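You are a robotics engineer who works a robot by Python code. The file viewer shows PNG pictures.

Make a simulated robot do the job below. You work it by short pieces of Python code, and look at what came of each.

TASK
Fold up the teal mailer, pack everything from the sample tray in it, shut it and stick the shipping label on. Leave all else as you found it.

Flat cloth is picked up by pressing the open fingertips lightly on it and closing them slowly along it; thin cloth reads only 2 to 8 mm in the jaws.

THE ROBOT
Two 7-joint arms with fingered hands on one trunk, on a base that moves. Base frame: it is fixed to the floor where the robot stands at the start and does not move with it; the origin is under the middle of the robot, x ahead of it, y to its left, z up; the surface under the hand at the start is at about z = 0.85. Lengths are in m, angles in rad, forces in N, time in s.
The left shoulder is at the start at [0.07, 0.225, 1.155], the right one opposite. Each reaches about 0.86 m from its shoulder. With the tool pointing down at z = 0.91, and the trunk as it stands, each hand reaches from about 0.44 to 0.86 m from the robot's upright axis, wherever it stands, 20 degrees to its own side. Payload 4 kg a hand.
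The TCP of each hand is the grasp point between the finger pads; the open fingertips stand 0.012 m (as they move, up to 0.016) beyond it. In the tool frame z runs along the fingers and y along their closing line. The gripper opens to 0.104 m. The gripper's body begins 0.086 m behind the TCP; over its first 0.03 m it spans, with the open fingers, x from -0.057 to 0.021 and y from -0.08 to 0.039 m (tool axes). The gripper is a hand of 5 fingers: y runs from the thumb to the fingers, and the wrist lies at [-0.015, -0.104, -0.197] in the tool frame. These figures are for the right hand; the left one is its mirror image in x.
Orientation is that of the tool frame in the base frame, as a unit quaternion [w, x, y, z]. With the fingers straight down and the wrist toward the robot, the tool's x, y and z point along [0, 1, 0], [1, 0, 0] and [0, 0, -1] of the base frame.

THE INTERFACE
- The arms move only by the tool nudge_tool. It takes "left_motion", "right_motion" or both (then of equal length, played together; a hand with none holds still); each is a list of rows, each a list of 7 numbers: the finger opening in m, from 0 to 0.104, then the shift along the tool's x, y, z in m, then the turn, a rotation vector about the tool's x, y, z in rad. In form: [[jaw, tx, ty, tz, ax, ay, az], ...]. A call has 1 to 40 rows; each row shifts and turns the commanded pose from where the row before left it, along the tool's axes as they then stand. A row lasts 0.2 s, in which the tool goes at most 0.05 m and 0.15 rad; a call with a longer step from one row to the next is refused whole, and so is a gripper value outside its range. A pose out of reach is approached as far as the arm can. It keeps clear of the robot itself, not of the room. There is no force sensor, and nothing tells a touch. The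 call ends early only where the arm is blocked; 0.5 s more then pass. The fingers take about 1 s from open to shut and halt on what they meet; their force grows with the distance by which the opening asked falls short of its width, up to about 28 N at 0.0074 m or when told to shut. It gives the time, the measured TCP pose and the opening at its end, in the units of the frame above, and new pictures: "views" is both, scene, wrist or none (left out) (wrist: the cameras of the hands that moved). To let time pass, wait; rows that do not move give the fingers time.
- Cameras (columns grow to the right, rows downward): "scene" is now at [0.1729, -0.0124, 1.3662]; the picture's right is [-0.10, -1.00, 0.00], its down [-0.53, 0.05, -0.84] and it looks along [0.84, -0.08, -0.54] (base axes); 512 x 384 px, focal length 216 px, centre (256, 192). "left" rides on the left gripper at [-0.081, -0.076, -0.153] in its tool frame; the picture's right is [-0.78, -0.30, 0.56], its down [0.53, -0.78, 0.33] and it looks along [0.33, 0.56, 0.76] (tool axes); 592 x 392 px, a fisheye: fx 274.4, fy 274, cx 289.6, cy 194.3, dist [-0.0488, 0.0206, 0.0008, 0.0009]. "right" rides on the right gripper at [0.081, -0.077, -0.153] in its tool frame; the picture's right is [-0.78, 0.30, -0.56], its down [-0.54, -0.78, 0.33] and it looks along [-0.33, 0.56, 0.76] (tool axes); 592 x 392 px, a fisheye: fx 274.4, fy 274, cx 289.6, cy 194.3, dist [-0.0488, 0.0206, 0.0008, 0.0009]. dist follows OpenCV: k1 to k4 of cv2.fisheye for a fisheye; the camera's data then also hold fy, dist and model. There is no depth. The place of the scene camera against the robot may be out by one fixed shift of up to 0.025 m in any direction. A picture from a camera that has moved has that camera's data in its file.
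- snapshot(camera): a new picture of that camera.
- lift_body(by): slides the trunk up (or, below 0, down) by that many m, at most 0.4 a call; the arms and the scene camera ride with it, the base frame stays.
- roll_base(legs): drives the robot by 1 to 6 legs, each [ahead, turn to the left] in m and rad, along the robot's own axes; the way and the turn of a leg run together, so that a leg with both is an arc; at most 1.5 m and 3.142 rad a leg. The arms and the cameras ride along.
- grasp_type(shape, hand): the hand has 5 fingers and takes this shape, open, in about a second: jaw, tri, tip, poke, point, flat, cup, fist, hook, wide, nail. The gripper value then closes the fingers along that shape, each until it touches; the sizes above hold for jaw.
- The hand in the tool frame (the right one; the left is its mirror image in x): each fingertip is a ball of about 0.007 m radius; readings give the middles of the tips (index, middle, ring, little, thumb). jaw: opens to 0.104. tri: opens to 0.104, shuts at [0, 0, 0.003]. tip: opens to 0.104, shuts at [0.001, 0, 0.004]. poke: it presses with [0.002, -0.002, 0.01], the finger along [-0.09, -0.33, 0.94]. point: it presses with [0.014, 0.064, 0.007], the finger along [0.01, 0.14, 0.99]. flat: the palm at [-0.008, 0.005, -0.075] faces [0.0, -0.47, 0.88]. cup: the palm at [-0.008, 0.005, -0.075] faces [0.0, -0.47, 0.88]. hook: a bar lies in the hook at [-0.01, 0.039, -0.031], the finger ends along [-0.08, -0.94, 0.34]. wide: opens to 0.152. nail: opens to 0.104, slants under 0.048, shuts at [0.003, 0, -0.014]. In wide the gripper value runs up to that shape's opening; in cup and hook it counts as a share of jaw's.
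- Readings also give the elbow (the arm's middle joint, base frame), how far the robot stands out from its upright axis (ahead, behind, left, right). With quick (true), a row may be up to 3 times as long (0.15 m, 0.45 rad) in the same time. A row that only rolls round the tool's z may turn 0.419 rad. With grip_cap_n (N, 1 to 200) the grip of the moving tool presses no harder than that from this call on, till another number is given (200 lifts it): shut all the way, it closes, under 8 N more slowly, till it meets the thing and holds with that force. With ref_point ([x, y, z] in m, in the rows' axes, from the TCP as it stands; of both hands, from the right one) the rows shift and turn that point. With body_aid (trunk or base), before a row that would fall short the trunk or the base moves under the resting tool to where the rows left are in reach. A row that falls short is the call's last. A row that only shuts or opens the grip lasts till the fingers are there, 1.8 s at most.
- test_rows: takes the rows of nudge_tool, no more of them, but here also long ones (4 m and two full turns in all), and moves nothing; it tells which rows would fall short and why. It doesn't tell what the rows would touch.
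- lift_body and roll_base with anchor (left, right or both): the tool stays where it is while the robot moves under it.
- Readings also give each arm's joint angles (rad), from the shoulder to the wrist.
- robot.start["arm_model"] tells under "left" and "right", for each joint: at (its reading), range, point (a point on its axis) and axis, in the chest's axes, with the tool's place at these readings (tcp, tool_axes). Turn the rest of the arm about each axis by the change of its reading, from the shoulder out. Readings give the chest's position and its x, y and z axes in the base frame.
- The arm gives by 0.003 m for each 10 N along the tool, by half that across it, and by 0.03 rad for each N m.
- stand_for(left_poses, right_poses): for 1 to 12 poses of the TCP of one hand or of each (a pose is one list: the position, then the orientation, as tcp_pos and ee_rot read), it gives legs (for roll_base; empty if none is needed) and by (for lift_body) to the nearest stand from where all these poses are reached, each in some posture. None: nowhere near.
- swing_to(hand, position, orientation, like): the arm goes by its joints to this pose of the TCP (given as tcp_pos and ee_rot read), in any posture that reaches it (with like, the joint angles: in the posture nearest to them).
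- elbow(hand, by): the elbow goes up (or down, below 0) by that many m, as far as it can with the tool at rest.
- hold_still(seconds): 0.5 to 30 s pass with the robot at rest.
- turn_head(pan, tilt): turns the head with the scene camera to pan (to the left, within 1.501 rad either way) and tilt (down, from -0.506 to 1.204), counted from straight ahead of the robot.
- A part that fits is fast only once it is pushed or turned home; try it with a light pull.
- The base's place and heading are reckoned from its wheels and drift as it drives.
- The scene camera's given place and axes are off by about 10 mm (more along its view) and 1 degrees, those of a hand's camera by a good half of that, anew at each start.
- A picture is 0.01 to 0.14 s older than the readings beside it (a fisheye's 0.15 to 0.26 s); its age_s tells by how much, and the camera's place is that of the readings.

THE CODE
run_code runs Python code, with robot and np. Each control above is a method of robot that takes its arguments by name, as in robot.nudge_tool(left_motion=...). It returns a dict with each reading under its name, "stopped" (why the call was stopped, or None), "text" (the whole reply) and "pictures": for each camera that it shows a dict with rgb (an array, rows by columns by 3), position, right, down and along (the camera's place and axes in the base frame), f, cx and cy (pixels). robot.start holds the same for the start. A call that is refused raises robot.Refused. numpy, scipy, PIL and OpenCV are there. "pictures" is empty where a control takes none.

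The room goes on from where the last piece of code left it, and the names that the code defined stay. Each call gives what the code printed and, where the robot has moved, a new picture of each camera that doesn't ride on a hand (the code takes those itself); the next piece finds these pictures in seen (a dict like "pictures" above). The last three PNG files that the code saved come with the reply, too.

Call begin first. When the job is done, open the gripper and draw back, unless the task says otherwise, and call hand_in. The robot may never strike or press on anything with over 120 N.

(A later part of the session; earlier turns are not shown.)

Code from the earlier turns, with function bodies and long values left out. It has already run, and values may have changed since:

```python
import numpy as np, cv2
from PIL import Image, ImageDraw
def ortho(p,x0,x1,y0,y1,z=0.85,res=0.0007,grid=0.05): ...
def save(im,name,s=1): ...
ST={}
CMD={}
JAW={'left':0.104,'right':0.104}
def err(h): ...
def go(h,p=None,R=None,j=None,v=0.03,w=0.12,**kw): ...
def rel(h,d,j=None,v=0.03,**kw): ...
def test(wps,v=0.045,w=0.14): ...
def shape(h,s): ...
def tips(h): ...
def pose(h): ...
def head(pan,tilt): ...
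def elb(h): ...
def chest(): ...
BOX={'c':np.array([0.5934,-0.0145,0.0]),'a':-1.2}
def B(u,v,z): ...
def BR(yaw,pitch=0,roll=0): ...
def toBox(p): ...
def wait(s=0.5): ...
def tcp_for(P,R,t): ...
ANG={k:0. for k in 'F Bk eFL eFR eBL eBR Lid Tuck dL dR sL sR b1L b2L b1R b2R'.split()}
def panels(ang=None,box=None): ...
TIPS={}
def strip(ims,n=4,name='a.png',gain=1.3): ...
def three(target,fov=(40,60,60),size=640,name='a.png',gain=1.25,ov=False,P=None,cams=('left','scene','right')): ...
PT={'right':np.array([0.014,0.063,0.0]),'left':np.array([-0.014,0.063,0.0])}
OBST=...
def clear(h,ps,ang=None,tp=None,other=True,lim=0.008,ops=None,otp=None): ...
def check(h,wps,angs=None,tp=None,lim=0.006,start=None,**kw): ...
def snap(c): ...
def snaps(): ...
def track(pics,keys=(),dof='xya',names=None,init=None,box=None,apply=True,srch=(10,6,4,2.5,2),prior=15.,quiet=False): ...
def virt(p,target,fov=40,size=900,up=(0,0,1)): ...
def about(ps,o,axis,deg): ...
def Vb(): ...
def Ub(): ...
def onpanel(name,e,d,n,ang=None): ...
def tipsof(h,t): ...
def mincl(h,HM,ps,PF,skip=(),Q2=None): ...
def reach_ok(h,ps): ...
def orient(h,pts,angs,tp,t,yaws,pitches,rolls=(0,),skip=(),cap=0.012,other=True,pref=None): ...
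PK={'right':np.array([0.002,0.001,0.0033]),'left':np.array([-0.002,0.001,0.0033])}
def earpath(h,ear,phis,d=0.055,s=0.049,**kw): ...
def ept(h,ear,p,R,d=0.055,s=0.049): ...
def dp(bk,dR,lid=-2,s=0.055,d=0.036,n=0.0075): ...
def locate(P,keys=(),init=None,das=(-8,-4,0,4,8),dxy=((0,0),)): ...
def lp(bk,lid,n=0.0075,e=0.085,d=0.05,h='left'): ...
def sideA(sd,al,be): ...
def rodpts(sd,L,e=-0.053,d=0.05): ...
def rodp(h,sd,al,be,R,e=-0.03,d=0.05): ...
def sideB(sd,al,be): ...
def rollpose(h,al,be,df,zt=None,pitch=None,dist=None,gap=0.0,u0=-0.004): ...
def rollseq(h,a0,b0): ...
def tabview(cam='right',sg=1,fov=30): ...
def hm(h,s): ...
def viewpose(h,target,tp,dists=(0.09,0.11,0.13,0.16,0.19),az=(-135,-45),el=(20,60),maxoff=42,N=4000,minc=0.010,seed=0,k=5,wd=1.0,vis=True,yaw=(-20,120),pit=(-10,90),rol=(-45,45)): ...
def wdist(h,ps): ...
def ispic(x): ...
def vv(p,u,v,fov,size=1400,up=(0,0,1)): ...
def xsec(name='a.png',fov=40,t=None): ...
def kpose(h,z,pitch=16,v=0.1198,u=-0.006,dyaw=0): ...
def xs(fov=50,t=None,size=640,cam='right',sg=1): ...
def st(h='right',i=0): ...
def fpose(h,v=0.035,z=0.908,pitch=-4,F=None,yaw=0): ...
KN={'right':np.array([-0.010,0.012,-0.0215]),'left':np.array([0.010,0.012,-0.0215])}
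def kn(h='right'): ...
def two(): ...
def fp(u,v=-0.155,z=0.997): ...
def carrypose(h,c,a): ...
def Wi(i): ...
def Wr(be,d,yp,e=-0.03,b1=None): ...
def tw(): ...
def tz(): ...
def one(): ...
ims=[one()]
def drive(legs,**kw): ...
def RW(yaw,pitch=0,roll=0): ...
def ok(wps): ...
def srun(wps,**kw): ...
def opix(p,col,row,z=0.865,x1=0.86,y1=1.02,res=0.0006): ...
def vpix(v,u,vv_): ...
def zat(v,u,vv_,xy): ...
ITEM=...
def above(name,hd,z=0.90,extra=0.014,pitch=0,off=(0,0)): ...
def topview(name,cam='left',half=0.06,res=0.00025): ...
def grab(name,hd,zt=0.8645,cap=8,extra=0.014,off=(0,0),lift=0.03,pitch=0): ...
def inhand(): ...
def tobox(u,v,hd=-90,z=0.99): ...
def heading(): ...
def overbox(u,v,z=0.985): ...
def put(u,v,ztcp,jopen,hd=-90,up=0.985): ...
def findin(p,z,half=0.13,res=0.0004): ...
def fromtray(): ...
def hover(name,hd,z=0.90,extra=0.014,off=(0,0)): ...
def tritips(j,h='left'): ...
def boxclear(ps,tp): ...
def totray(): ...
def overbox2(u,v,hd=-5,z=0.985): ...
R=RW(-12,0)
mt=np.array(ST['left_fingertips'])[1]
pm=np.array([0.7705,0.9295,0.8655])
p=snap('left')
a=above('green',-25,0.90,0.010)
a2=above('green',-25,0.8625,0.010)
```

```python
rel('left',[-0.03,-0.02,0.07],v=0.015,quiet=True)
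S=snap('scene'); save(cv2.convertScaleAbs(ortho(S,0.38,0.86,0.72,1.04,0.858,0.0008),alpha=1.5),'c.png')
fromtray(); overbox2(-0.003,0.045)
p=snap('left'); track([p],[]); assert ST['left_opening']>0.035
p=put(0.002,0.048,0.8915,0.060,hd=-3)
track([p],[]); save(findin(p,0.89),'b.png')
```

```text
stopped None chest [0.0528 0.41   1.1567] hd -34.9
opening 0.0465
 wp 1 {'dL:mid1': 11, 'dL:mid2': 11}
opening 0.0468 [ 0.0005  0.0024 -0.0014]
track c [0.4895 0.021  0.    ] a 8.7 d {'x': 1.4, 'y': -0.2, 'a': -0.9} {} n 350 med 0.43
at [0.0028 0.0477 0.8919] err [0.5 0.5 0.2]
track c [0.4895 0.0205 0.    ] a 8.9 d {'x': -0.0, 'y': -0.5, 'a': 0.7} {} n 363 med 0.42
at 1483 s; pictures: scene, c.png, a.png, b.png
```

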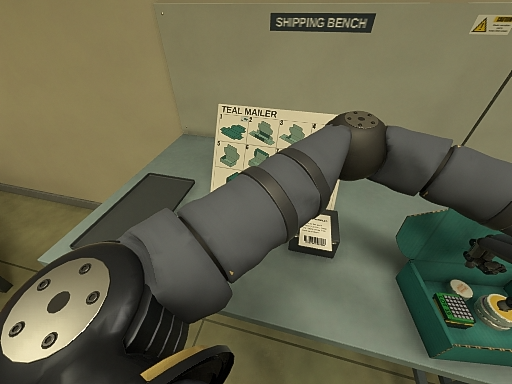

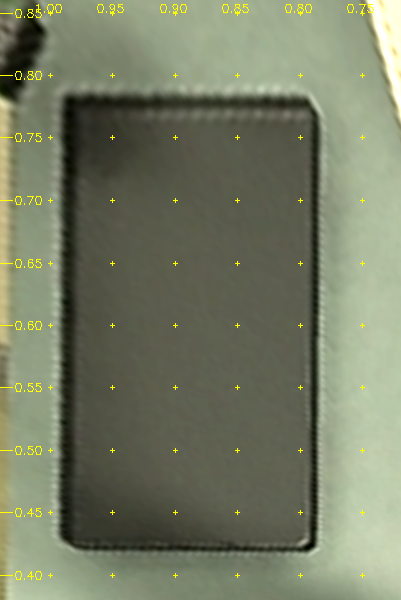

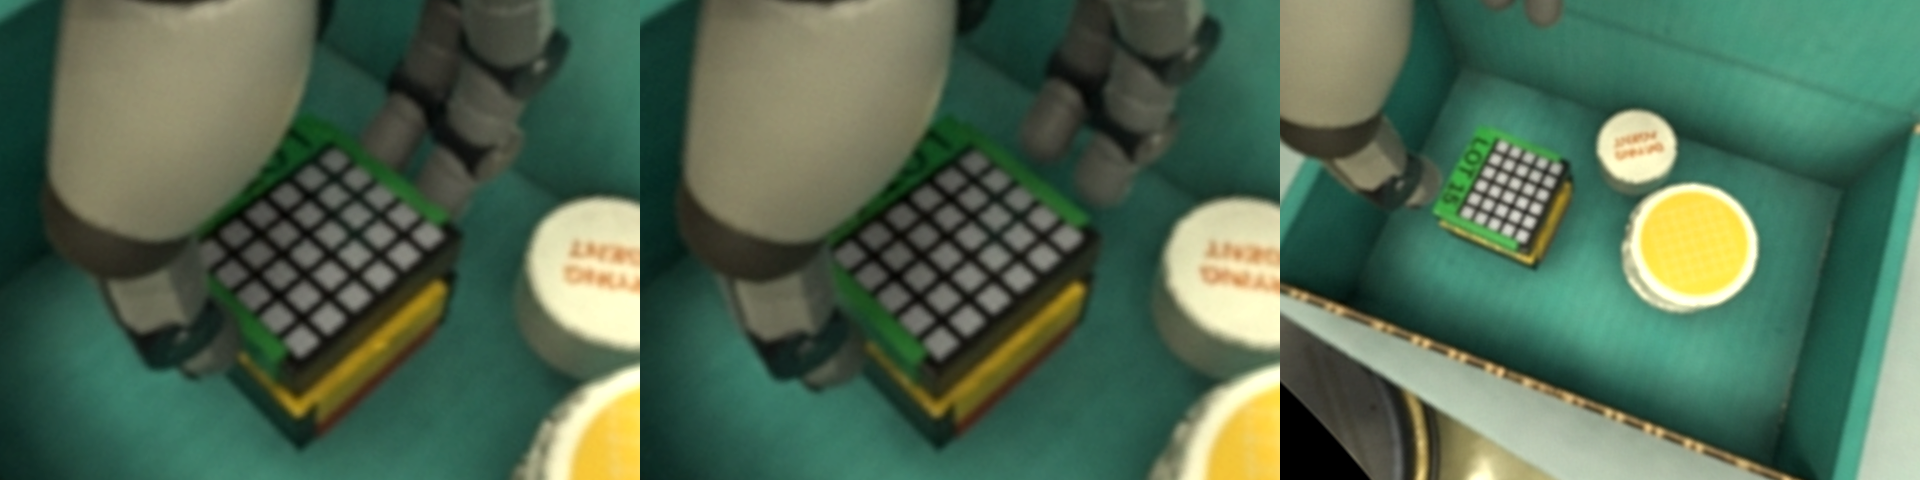

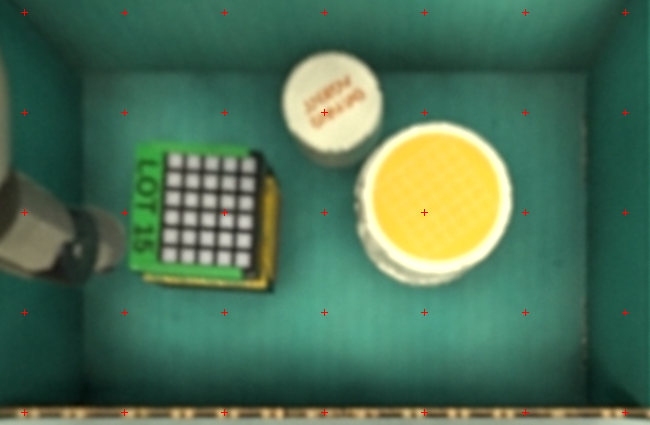

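```python
w=[(np.array(B(-0.04,0.08,1.02)),BR(-30,0)),(np.array([0.44,0.16,1.05]),RW(-65,15))]; check('left',w,lim=0.012); srun({'left':w},v=0.025)
print(elb('left'),elb('right'),ST['stands out'])
head(0,0.85)
drive([[-0.17,0]])
cp=chest()[0]; tg=np.array([-0.10,-0.015]); d=tg-cp[:2]; a=np.degrees(np.arctan2(d[1],d[0]))
print(a,np.linalg.norm(d),pose('left')[0],elb('left'))
drive([[0,np.radians(a-heading())],[np.linalg.norm(d),0]])
print(pose('left')[0],elb('left'),pose('right')[0])
drive([[0,np.radians(-heading())]])
P=snaps(); locate(P,['Lid'],das=(-3,0,3),dxy=[(x,y) for x in(-0.012,0,0.012) for y in(-0.012,0,0.012)])
three(np.array(B(0,0,0.95)),fov=(50,70,50),P=P,ov=True)
```

```text
left at [0.4408 0.1622 1.0486] err mm [ 0.8  2.2 -1.4] deg [-0.2 -0.1  0.2] open 0.059
[0.5642 0.5659 1.2163] [-0.2094 -0.0836  1.15  ] [0.519, 0.27, 0.482, 0.664]
stopped None chest [-0.0874  0.509   1.1568] hd -34.8
-91.37720330345397 0.5241721733144968 [0.3018 0.2619 1.0491] [0.4236 0.6616 1.2181]
stopped None chest [-0.0971 -0.0103  1.1571] hd -90.3
[-0.0806 -0.4727  1.0487] [ 0.3231 -0.3426  1.2143] [-0.578  -0.4575  1.0599]
stopped None chest [-0.0982 -0.0099  1.1576] hd -1.2
track c [0.4893 0.0111 0.    ] a 8.4 d {'x': 3.5, 'y': 0.2, 'a': 0.5} {'Lid': -7.2} n 950 med 0.45
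at 1500 s; pictures: scene, a.png
```

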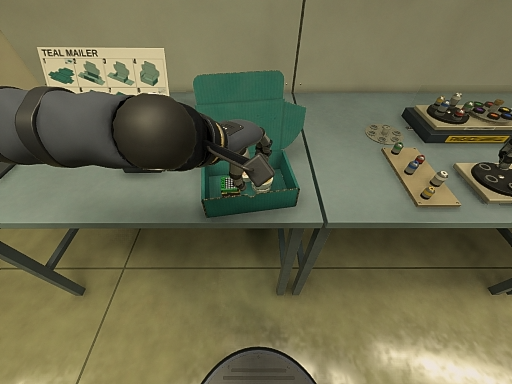

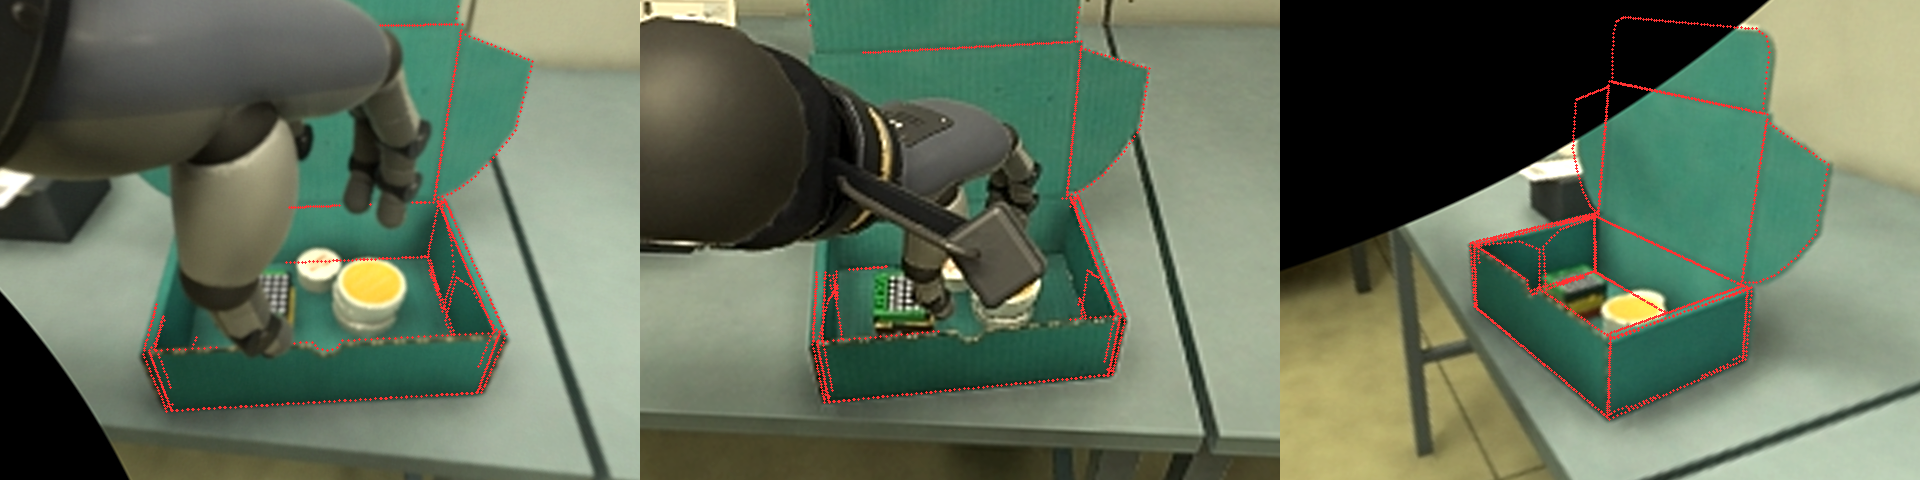

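```python
import inspect
print(BOX, ANG)
print(pose('left'), pose('right'))
P=snaps()
three(B(0.03,0,0.92),P=P)
```

```text
{'c': array([0.4893, 0.0111, 0.    ]), 'a': np.float64(8.401596090576675)} {'F': 92.4, 'Bk': np.float64(91.68128613353151), 'eFL': np.float64(97.35338713631955), 'eFR': np.float64(94.20486896027852), 'eBL': np.float64(94.75471760674851), 'eBR': np.float64(94.18338992194616), 'Lid': np.float64(-7.240932538446589), 'Tuck': np.float64(4.09177164662346), 'dL': -2, 'dR': np.float64(-3.8614688470478544), 'sL': np.float64(90.43756206363722), 'sR': np.float64(90.28707702047461), 'b1L': 90, 'b2L': 90, 'b1R': 90, 'b2R': 90}
(array([ 0.3642, -0.0008,  1.0506]), array([[ 0.52  ,  0.8239,  0.2254],
       [ 0.8542, -0.5014, -0.1378],
       [-0.0005,  0.2642, -0.9645]])) (array([ 0.3417, -0.4972,  1.0608]), array([[-0.7509,  0.6383,  0.1697],
       [ 0.6605,  0.7258,  0.1922],
       [-0.0005,  0.2565, -0.9666]]))
at 1500 s; pictures: a.png
```

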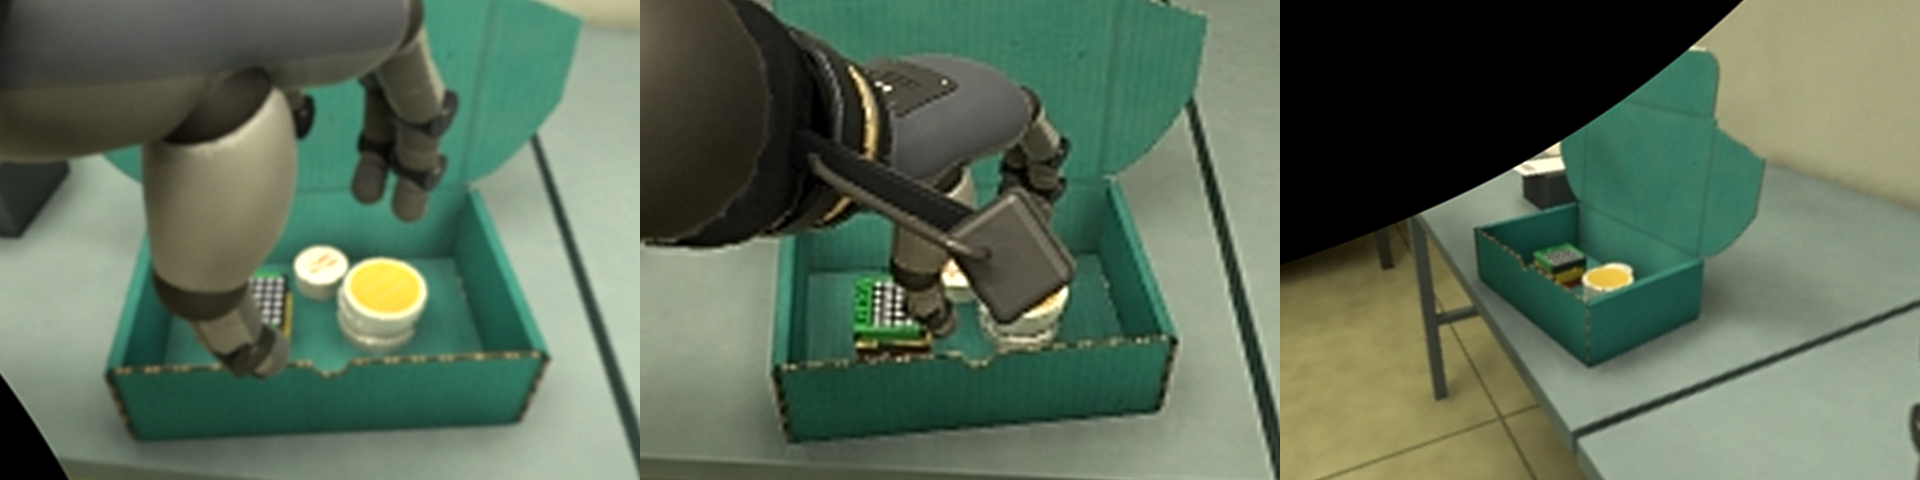

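```python
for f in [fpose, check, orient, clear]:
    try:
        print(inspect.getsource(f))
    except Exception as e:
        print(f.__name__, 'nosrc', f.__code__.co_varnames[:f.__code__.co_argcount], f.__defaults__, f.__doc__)
print(PT, PK, KN)
print({k:np.round(v,3).tolist() if not isinstance(v,dict) else {a:np.round(b,3).tolist() for a,b in v.items()} for k,v in TIPS.items()})
print(OBST)
print(panels().keys())
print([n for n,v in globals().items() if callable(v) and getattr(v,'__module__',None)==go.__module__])
from PIL import Image
ims=[P[c]['rgb'] for c in ('left','scene','right')]
H=max(i.shape[0] for i in ims)
Image.fromarray(np.hstack([np.pad(i,((0,H-i.shape[0]),(0,0),(0,0))) for i in ims])).save('b.png')
```

```text
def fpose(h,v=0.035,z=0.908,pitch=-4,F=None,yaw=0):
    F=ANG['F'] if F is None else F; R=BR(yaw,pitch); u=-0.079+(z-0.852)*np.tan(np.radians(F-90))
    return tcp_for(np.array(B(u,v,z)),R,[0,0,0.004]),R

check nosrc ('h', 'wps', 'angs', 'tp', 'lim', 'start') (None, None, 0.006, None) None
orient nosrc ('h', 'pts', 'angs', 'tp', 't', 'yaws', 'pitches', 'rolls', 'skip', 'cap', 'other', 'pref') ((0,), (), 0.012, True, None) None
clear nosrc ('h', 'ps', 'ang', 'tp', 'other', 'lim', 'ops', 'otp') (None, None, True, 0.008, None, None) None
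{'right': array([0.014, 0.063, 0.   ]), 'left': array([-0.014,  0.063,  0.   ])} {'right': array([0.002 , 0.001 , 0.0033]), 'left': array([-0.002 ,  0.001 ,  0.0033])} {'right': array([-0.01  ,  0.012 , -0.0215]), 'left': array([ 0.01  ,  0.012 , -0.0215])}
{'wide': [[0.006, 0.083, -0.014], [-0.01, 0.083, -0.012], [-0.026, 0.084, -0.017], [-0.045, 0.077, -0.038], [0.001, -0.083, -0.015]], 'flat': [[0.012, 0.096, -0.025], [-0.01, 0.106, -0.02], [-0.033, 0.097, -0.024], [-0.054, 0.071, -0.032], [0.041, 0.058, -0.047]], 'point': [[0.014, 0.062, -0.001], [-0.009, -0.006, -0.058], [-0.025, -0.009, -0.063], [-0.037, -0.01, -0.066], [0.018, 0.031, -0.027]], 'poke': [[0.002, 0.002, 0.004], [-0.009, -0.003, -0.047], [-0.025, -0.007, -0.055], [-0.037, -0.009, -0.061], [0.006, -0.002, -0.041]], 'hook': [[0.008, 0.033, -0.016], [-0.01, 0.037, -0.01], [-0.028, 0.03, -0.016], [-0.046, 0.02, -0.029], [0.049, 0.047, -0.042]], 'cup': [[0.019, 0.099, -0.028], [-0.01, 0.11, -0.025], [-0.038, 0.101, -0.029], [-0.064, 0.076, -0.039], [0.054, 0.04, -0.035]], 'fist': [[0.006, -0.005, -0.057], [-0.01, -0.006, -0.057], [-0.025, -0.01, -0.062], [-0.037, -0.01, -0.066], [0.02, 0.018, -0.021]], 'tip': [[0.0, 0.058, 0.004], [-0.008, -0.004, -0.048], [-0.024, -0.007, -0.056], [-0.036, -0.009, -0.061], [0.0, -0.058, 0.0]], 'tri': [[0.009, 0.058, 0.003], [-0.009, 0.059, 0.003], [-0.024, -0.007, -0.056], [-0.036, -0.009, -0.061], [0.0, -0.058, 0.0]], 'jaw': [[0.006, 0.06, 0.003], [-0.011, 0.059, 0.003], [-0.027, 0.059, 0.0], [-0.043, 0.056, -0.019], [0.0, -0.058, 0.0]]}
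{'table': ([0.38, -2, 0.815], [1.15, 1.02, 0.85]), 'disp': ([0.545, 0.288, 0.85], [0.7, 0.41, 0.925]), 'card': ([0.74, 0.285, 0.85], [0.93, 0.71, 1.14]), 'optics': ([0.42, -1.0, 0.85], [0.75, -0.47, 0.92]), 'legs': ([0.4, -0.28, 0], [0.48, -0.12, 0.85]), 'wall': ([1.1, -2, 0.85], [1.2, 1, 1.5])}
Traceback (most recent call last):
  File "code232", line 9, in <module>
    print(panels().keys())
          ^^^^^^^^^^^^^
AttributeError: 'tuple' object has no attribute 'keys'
at 1500 s; pictures: none, as the robot has not moved
```

```python
pp=panels()
print(type(pp[0]), type(pp[1]), len(pp))
print(pp[0].keys() if isinstance(pp[0],dict) else len(pp[0]))
print(pp[1].keys() if isinstance(pp[1],dict) else len(pp[1]))
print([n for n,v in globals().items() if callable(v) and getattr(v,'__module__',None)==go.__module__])
print(pp[0]['dL'] if isinstance(pp[0],dict) else pp[0][0])
from PIL import Image
ims=[P[c]['rgb'] for c in ('left','scene','right')]
H=max(i.shape[0] for i in ims)
Image.fromarray(np.hstack([np.pad(i,((0,H-i.shape[0]),(0,0),(0,0))) for i in ims])).save('b.png')
```

```text
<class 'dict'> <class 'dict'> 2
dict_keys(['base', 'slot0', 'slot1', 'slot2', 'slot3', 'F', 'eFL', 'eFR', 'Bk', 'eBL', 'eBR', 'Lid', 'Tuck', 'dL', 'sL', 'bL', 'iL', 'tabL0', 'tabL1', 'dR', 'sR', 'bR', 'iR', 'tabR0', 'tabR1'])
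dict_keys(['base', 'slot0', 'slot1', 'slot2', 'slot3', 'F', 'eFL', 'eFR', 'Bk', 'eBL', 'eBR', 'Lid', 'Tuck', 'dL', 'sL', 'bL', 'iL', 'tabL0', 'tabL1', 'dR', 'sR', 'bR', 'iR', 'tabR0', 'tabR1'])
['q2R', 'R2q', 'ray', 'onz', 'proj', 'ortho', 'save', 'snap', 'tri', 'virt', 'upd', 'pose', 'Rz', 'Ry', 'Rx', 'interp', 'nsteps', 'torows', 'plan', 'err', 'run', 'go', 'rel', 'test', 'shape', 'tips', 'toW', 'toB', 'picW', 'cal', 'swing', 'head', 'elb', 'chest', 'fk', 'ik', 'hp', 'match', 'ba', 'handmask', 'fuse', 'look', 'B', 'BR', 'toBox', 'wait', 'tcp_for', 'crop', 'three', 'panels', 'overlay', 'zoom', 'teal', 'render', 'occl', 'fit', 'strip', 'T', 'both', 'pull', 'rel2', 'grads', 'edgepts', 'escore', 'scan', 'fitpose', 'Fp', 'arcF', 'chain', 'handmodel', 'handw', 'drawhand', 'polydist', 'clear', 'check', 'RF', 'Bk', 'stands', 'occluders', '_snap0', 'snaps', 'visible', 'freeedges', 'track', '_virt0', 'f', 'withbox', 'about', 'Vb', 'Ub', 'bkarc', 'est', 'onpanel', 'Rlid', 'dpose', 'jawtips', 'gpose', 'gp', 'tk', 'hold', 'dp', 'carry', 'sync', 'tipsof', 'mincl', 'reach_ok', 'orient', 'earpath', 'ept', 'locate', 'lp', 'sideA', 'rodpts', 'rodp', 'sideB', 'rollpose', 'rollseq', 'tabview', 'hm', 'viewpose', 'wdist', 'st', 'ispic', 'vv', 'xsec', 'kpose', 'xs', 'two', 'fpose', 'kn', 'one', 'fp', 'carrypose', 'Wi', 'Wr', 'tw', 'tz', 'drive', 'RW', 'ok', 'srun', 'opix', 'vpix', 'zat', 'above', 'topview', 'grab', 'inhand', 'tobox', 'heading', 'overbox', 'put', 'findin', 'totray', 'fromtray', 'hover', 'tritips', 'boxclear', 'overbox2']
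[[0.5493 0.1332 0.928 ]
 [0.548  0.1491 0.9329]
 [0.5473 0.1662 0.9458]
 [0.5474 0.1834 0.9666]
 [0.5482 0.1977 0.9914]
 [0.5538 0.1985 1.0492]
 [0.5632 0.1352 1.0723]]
at 1500 s; pictures: b.png
```

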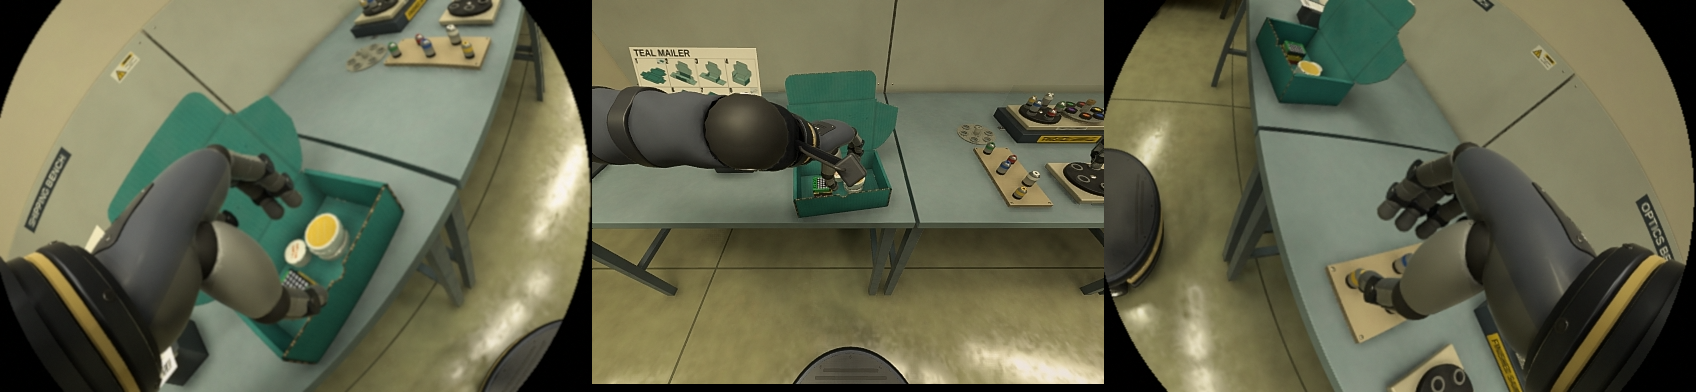

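```python
print(locate(P,['Lid','dR','Tuck']))
print(BOX, {k:round(float(ANG[k]),1) for k in ('F','Bk','Lid','Tuck','dL','dR')})
h='left'
for pit in (-4,5,15):
    g=fpose(h,0.055,0.906,pit)
    print(pit,'wd',wdist(h,g))
    for lid,tk_ in ((-7,0),(30,0),(45,0),(50,0),(15,70),(30,70)):
        a=dict(ANG); a.update(Lid=lid,Tuck=tk_)
        print('  ',lid,tk_,clear(h,g,a,tritips(0.004,h),other=False,lim=0.02))
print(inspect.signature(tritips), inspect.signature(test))
```

```text
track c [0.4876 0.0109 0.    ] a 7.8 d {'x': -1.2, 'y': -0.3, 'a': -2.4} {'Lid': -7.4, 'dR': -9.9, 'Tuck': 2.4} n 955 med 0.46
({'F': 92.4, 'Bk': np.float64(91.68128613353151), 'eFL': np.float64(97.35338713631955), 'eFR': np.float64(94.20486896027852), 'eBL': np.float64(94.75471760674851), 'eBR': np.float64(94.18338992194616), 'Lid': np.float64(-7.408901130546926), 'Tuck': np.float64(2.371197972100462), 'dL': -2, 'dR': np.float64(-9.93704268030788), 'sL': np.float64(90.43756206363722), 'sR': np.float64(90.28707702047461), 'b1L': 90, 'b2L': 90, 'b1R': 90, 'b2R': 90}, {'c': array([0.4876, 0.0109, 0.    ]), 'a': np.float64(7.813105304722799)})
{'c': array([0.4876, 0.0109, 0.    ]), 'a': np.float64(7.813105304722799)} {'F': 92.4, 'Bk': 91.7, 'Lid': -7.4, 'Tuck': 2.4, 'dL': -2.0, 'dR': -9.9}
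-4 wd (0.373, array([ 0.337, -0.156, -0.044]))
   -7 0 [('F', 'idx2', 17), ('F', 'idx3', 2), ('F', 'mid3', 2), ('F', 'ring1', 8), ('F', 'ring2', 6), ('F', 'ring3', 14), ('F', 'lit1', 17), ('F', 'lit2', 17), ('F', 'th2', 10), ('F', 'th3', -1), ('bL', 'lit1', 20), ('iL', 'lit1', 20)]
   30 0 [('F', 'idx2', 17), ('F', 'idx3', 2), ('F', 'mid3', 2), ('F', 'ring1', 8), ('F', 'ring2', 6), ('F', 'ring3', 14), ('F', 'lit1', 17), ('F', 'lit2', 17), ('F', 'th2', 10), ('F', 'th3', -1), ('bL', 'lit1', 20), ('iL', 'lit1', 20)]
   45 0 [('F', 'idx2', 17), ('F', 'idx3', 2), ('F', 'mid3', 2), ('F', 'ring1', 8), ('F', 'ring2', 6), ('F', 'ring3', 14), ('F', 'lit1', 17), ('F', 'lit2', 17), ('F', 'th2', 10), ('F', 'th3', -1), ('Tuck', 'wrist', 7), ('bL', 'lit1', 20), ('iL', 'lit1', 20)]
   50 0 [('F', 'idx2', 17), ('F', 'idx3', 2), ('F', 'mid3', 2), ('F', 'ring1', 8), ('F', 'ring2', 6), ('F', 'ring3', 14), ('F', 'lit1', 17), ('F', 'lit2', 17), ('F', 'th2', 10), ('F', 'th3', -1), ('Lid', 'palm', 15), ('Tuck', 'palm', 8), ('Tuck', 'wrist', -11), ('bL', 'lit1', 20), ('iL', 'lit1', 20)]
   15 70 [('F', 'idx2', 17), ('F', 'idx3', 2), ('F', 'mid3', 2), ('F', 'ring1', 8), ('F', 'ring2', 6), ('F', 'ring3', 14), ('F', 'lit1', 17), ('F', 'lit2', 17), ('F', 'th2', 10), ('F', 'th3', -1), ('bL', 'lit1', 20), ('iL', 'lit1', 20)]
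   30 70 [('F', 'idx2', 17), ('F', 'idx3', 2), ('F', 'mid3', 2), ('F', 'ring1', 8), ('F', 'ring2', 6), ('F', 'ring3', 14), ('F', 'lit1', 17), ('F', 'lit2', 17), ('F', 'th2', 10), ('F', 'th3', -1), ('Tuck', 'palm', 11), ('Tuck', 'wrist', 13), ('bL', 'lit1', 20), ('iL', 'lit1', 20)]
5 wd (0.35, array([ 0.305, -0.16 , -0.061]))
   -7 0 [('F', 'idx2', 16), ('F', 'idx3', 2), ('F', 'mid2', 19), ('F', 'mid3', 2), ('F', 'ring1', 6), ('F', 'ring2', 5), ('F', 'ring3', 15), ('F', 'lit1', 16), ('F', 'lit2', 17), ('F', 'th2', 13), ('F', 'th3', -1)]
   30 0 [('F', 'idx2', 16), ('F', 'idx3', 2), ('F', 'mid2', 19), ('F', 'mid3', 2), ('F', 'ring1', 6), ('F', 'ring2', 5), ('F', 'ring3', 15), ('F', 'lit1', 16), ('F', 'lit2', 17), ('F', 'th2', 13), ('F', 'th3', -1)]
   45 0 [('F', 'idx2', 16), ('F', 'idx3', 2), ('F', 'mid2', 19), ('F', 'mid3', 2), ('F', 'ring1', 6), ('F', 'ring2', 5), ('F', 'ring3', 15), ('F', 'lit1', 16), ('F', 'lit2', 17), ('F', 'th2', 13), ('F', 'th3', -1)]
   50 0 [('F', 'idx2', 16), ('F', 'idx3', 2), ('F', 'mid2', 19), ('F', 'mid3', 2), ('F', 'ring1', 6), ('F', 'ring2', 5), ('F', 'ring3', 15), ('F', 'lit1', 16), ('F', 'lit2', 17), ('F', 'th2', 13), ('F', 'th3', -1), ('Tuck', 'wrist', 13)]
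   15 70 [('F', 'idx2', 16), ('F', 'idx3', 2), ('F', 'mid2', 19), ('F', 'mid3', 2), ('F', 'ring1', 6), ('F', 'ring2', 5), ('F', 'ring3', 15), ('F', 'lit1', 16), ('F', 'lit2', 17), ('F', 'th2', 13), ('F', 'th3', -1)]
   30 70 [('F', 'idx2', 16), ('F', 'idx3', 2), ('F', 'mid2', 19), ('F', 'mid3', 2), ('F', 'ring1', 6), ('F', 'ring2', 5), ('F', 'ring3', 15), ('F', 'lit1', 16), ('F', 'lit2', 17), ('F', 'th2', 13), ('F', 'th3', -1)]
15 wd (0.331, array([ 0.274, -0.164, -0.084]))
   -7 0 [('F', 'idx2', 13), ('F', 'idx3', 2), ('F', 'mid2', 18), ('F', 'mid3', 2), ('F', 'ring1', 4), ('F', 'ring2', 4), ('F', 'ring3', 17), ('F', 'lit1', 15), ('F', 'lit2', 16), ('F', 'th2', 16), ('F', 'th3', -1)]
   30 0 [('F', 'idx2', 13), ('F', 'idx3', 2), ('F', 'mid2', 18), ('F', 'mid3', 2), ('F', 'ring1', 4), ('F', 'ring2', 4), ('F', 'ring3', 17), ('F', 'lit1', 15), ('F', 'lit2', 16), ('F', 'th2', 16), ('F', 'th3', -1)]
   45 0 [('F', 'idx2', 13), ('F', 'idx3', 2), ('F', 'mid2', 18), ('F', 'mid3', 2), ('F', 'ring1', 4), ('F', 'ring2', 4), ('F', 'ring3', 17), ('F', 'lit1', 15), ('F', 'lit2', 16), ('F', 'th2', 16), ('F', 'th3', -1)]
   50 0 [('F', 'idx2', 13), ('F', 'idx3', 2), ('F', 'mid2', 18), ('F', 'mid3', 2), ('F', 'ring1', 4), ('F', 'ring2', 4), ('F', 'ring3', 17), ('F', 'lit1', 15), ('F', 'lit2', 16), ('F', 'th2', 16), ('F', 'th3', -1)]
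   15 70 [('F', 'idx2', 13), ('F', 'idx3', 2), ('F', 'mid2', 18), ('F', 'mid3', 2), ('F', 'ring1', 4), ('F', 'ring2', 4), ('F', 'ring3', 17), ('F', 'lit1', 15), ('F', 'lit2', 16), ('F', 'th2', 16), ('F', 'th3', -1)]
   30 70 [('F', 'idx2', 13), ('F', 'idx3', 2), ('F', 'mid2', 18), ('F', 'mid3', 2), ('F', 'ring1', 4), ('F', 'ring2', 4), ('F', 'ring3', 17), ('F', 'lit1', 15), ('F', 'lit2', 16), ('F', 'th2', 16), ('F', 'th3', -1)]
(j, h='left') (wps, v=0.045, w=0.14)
at 1500 s; pictures: none, as the robot has not moved
```

```python
h='left'
g=fpose(h,0.055,0.906,5)
up=(g[0]+[0,0,0.07],g[1])
wps={h:[(np.array([0.385,0.04,1.03]),BR(-12,10),0.045),(up[0],up[1],0.04),(g[0]+[0,0,0.012],g[1],0.04)]}
print(check(h,wps[h],tp=tritips(0.04,h)))
srun(wps,v=0.025)
print(err(h))
P=snaps(); three(B(-0.079,0.055,0.92),fov=(25,35,30),P=P,ov=True)
```

```text
None
left at [0.4039 0.055  0.9199] err mm [ 0.2  0.1 -2.1] deg [ 0.  -0.  -0.1] open 0.0409
(array([ 0.0002,  0.0001, -0.0021]), array([ 0.049 , -0.018 , -0.0653]))
at 1503 s; pictures: scene, a.png
```

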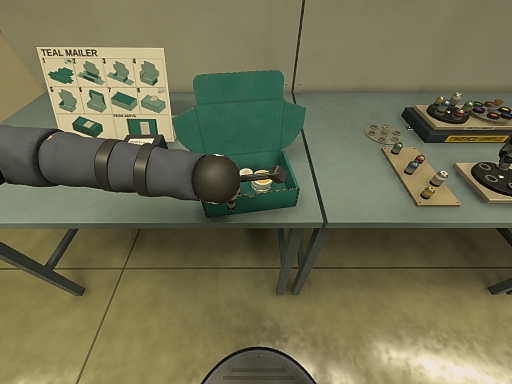

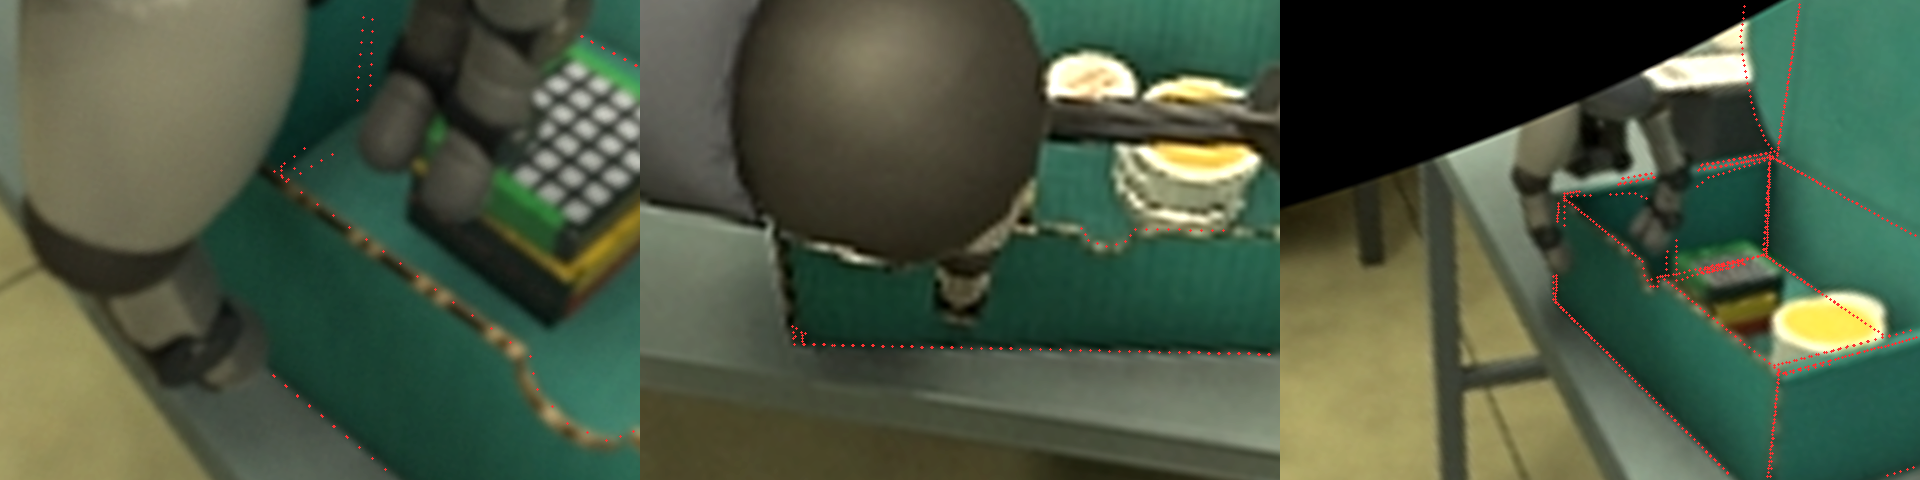

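```python
h='left'
go(h,g[0]+[0,0,0.002],g[1],0.04,v=0.01)
go(h,j=0.014,grip_cap_n=22)
go(h,j=0.0,grip_cap_n=22)
print(err(h),JAW)
c1=np.array([0.497,0.0,0.0])
tp_=carrypose(h,c1,0.0); print(tp_)
srun({h:[(tp_[0],tp_[1],0.0)]},v=0.004,w=0.02)
BOX['c']=c1; BOX['a']=0.0
P=snaps()
locate(P,['Lid','dR','dL','Tuck'],das=(-3,0,3))
three(B(0.03,0,0.96),fov=(55,70,50),P=P,ov=True)
```

```text
left at [0.4033 0.0573 0.9113] err mm [-0.4  2.3 -0.7] deg [ 0.  -0.   0.1] open 0.0409
left at [0.4034 0.0571 0.9111] err mm [-0.3  2.1 -0.9] deg [ 0.  -0.  -0.1] open 0.0101
left at [0.4036 0.0572 0.911 ] err mm [-0.1  2.3 -1. ] deg [0.1 0.1 0.1] open 0.0003
(array([-0.0001,  0.0023, -0.001 ]), array([0.1105, 0.0728, 0.1   ])) {'left': 0.0, 'right': 0.03900000000000001}
(array([0.4199, 0.055 , 0.912 ]), array([[ 0.    ,  0.9962,  0.0872],
       [ 1.    , -0.    ,  0.    ],
       [ 0.    ,  0.0872, -0.9962]]))
left at [0.4195 0.0562 0.9123] err mm [-0.4  1.2  0.3] deg [ 0.2  0.1 -0. ] open 0.0
track c [0.4998 0.0048 0.    ] a 5.4 d {'x': 0.1, 'y': 0.1, 'a': 1.3} {'Lid': -6.8, 'dR': -9.2, 'dL': -8.7, 'Tuck': 0.2} n 891 med 0.41
at 1508 s; pictures: scene, a.png
```

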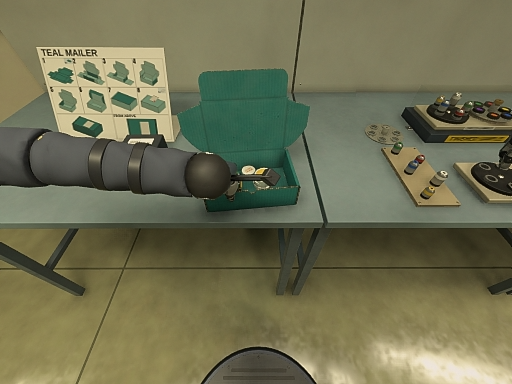

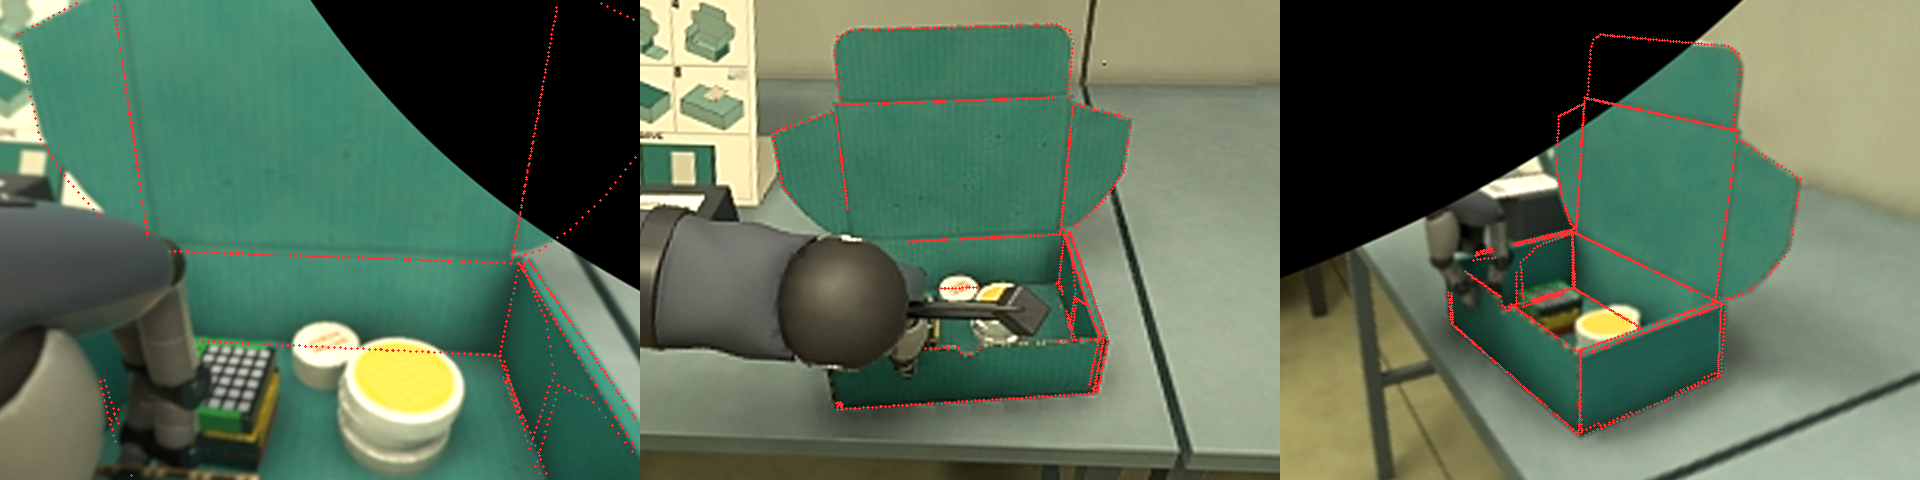

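```python
h='left'
p0,R0=CMD[h][0].copy(),CMD[h][1].copy()
t=about((p0+[0,0,0.0015],R0),p0,np.array([0,0,1.]),-4.5)
srun({h:[(t[0],t[1],0.0)]},v=0.004,w=0.015)
wait(0.5)
srun({h:[(t[0],R0,0.0)]},v=0.004,w=0.03)
go(h,j=0.036)
BOX['a']=1.5
P=snaps()
locate(P,['Lid','dR','dL','Tuck'],das=(-3,0,3))
g=fpose(h,-0.055,0.906,5)
g0=fpose(h,0.055,0.906,5)
wps={h:[(g0[0]+[0,0,0.012],g0[1],0.036),(g[0]+[0,0,0.012],g[1],0.036),(g[0],g[1],0.036)]}
print(check(h,wps[h],tp=tritips(0.036,h),lim=0.003))
srun(wps,v=0.02)
P=snaps()
locate(P,['Lid','dR','dL','Tuck'],das=(0,))
three(B(-0.03,-0.03,0.93),fov=(55,70,50),P=P,ov=True)
```

```text
left at [0.4208 0.055  0.9129] err mm [ 0.9  0.  -0.6] deg [-0.   0.2  0.1] open 0.0
left at [0.4205 0.0548 0.9128] err mm [ 0.6 -0.2 -0.7] deg [-0.   0.2 -0.1] open 0.0
left at [0.4205 0.0548 0.9128] err mm [ 0.6 -0.2 -0.7] deg [ 0.1  0.1 -0.2] open 0.0373
track c [0.5018 0.0045 0.    ] a 4.5 d {'x': 2.3, 'y': 0.3, 'a': -1.0} {'Lid': -5.7, 'dR': -8.6, 'dL': -5.5, 'Tuck': 0.4} n 902 med 0.41
None
left at [ 0.4289 -0.0547  0.9079] err mm [-0.3  1.7 -2.1] deg [-0.   0.  -0.4] open 0.0373
track c [0.5008 0.0046 0.    ] a 4.4 d {'x': 0.0, 'y': 0.1, 'a': -0.6} {'Lid': -5.6, 'dR': -9.8, 'dL': -4.5, 'Tuck': -2.5} n 671 med 0.36
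at 1515 s; pictures: scene, a.png
```

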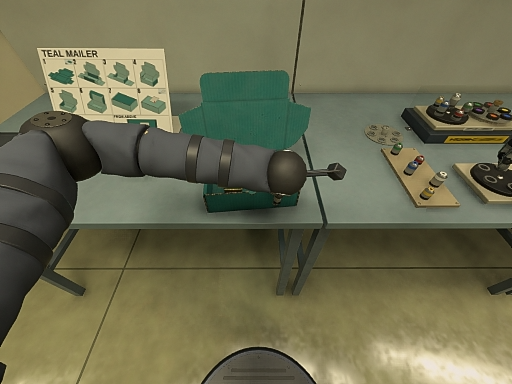

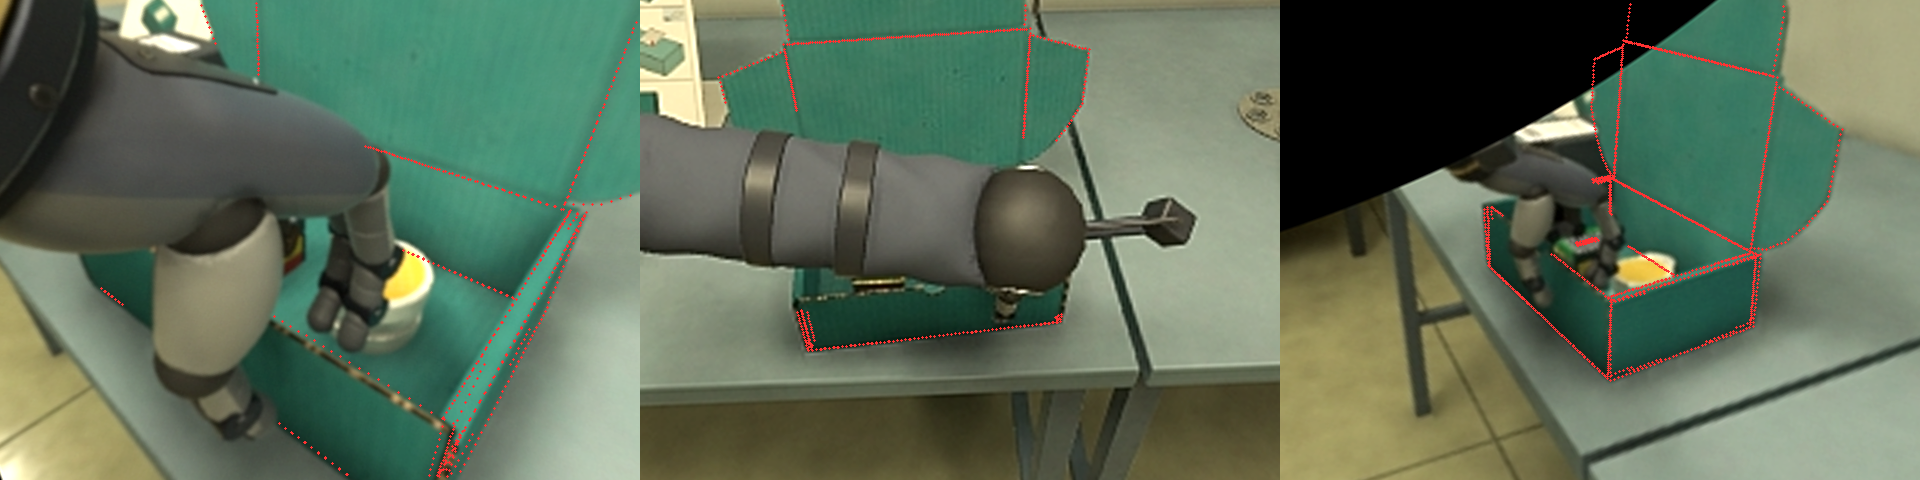

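```python
h='left'
g=fpose(h,-0.055,0.906,5)
go(h,g[0]+[0,0,0.002],g[1],0.036,v=0.01,quiet=True)
go(h,j=0.014,grip_cap_n=22,quiet=True)
go(h,j=0.0,grip_cap_n=22)
rel(h,[0,0,-0.0035],v=0.002)
print(err(h))
def A_(**k):
    a=dict(ANG); a.update(k); return a
def search(h,pts,angs,tp,t,yaws,pitches,rolls=(0,),ign=(),n=8):
    out=[]
    for y in yaws:
        for p_ in pitches:
            for r in rolls:
                R=BR(y,p_,r); m=(30,None); wd=[]
                for P_,a in zip(pts,angs):
                    ps=(tcp_for(np.array(P_),R,t),R)
                    for c in clear(h,ps,a,tp,other=True,lim=0.03):
                        if (c[0],c[1]) in ign or c[1] in ign: continue
                        if c[2]<m[0]: m=(c[2],c[:2])
                    wd.append(wdist(h,ps)[0])
                out.append((m[0],y,p_,r,m[1],min(wd),max(wd)))
    out.sort(key=lambda x:-x[0])
    for o in out[:n]: print(o)
    return out
h='right'
tpR=np.array(TIPS['point'])
angs=[A_(Lid=l,dR=0,Tuck=0,dL=0) for l in (-6,10,30,48)]
pts=[onpanel('dR',0.11,0.004,-0.009,a) for a in angs]
print([toBox(p_) for p_ in pts])
o=search(h,pts,angs,tpR,PT[h],(70,85,100,115),(20,35,50,65),(-20,0,20),ign=('idx3',),n=14)
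```

```text
left at [ 0.4266 -0.0563  0.9115] err mm [-1.6 -0.1 -0.5] deg [-0.1  0.2 -0.3] open 0.0
left at [ 0.4278 -0.0559  0.9101] err mm [-0.4  0.3  1.6] deg [-0.1  0.1 -0.3] open 0.0
(array([-0.0004,  0.0003,  0.0016]), array([-0.1334,  0.1189, -0.3383]))
[array([ 0.0941, -0.116 ,  1.034 ]), array([ 0.0634, -0.116 ,  1.0345]), array([ 0.0267, -0.116 ,  1.0233]), array([-0.0012, -0.116 ,  1.003 ])]
(8, 115, 35, 20, ('dR', 'idx2'), 0.749, 0.839)
(6, 115, 20, 20, ('dR', 'idx2'), 0.732, 0.825)
(5, 100, 20, 20, ('dR', 'idx2'), 0.691, 0.784)
(3, 115, 35, 0, ('dR', 'idx2'), 0.699, 0.79)
(2, 100, 35, 20, ('dR', 'th2'), 0.705, 0.794)
(1, 115, 20, 0, ('dR', 'idx2'), 0.679, 0.773)
(-1, 100, 20, 0, ('dR', 'idx2'), 0.631, 0.724)
(-2, 115, 50, 20, ('dR', 'th2'), 0.763, 0.85)
(-5, 100, 35, 0, ('dR', 'th2'), 0.647, 0.736)
(-5, 115, 35, -20, ('dR', 'th2'), 0.645, 0.733)
(-6, 85, 20, 20, ('dR', 'th2'), 0.642, 0.734)
(-6, 85, 35, 20, ('dR', 'th2'), 0.652, 0.74)
(-6, 115, 20, -20, ('dR', 'idx2'), 0.623, 0.716)
(-9, 70, 20, -20, ('dR', 'idx2'), 0.45, 0.542)
at 1519 s; pictures: scene
```

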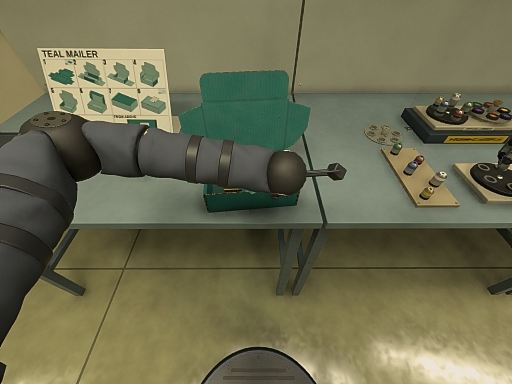

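```python
h='right'
print(np.round(BR(0,0,70),2)); print(np.round(BR(0,0,-70),2))
angs=[A_(Lid=l,dR=d_,Tuck=0,dL=0) for l,d_ in ((-6,-5),(10,5),(30,8),(48,8))]
pts=[onpanel('dR',0.11,0.04,-0.009,a) for a in angs]
sg=1 if BR(0,0,70)[1,2]>0 else -1
print(sg)
o=search(h,pts,angs,tpR,PT[h],(0,15,30),(0,20,40),(sg*40,sg*60,sg*80),ign=('idx3',),n=27)
```

```text
[[-0.03  1.   -0.07]
 [ 0.34  0.08  0.94]
 [ 0.94  0.   -0.34]]
[[-0.03  1.    0.07]
 [ 0.34  0.08 -0.94]
 [-0.94  0.   -0.34]]
1
(6, 30, 0, 80, ('dR', 'idx2'), 0.564, 0.649)
(6, 30, 20, 80, ('dR', 'idx2'), 0.587, 0.667)
(4, 30, 40, 80, ('table', 'wrist'), 0.623, 0.7)
(3, 30, 0, 60, ('dR', 'th3'), 0.538, 0.629)
(2, 30, 0, 40, ('dR', 'idx2'), 0.504, 0.6)
(2, 30, 20, 60, ('dR', 'idx2'), 0.543, 0.627)
(0, 15, 0, 80, ('dR', 'idx2'), 0.499, 0.582)
(0, 15, 20, 80, ('dR', 'idx2'), 0.526, 0.603)
(-1, 15, 0, 60, ('dR', 'idx2'), 0.474, 0.564)
(-1, 15, 40, 80, ('dR', 'idx2'), 0.568, 0.642)
(-1, 30, 40, 60, ('dR', 'idx2'), 0.567, 0.646)
(-2, 15, 0, 40, ('dR', 'idx2'), 0.446, 0.543)
(-3, 30, 20, 40, ('dR', 'idx2'), 0.49, 0.579)
(-4, 15, 20, 60, ('dR', 'idx2'), 0.478, 0.561)
(-6, 0, 0, 80, ('dR', 'idx2'), 0.436, 0.518)
(-7, 0, 0, 40, ('dR', 'idx2'), 0.393, 0.491)
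(-7, 0, 0, 60, ('dR', 'idx2'), 0.412, 0.503)
(-7, 0, 20, 80, ('dR', 'idx2'), 0.467, 0.542)
(-7, 0, 40, 80, ('dR', 'idx2'), 0.514, 0.585)
(-7, 15, 40, 60, ('dR', 'idx2'), 0.506, 0.583)
(-7, 30, 40, 40, ('dR', 'idx2'), 0.503, 0.584)
(-8, 0, 20, 40, ('dR', 'idx2'), 0.37, 0.461)
(-8, 15, 20, 40, ('dR', 'idx2'), 0.427, 0.516)
(-9, 0, 20, 60, ('dR', 'idx2'), 0.416, 0.499)
(-9, 0, 40, 40, ('dR', 'idx2'), 0.386, 0.465)
(-9, 0, 40, 60, ('dR', 'idx2'), 0.449, 0.523)
(-9, 15, 40, 40, ('dR', 'idx2'), 0.441, 0.521)
at 1519 s; pictures: none, as the robot has not moved
```

```python
h='right'
shape(h,'point')
Rr=BR(22,0,62)
a0=A_(Lid=-6,dR=-8,Tuck=0,dL=-5)
Pc=np.array(onpanel('dR',0.11,0.04,-0.009,a0))
pre=Pc+0.018*np.array(Ub())
out_=pre-0.08*np.array(Vb())
j=JAW[h]
wps={h:[(np.array([0.42,-0.40,1.08]),BR(30,10,30),j),(tcp_for(out_,Rr,PT[h]),Rr,j),(tcp_for(pre,Rr,PT[h]),Rr,j)]}
print(check(h,wps[h],angs=[a0]*3,tp=tpR))
print(test(wps))
```

```text
wp 2 {'dR:th3': -2}
None
right hand would fall short: row 2 (row 2: joint 4 at its end (1 is at the shoulder); short by 0.004 m and 0.0 rad; another posture of the arm reaches the last pose; with body_aid the robot looks for a place from which the rows are in reach)
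right fingertips at the last pose, as now bent (base frame): [[0.641, -0.398, 1.034], [0.588, -0.476, 1.038], [0.588, -0.485, 1.026], [0.592, -0.494, 1.016], [0.615, -0.428, 1.05]]
at 1520 s; pictures: scene
```

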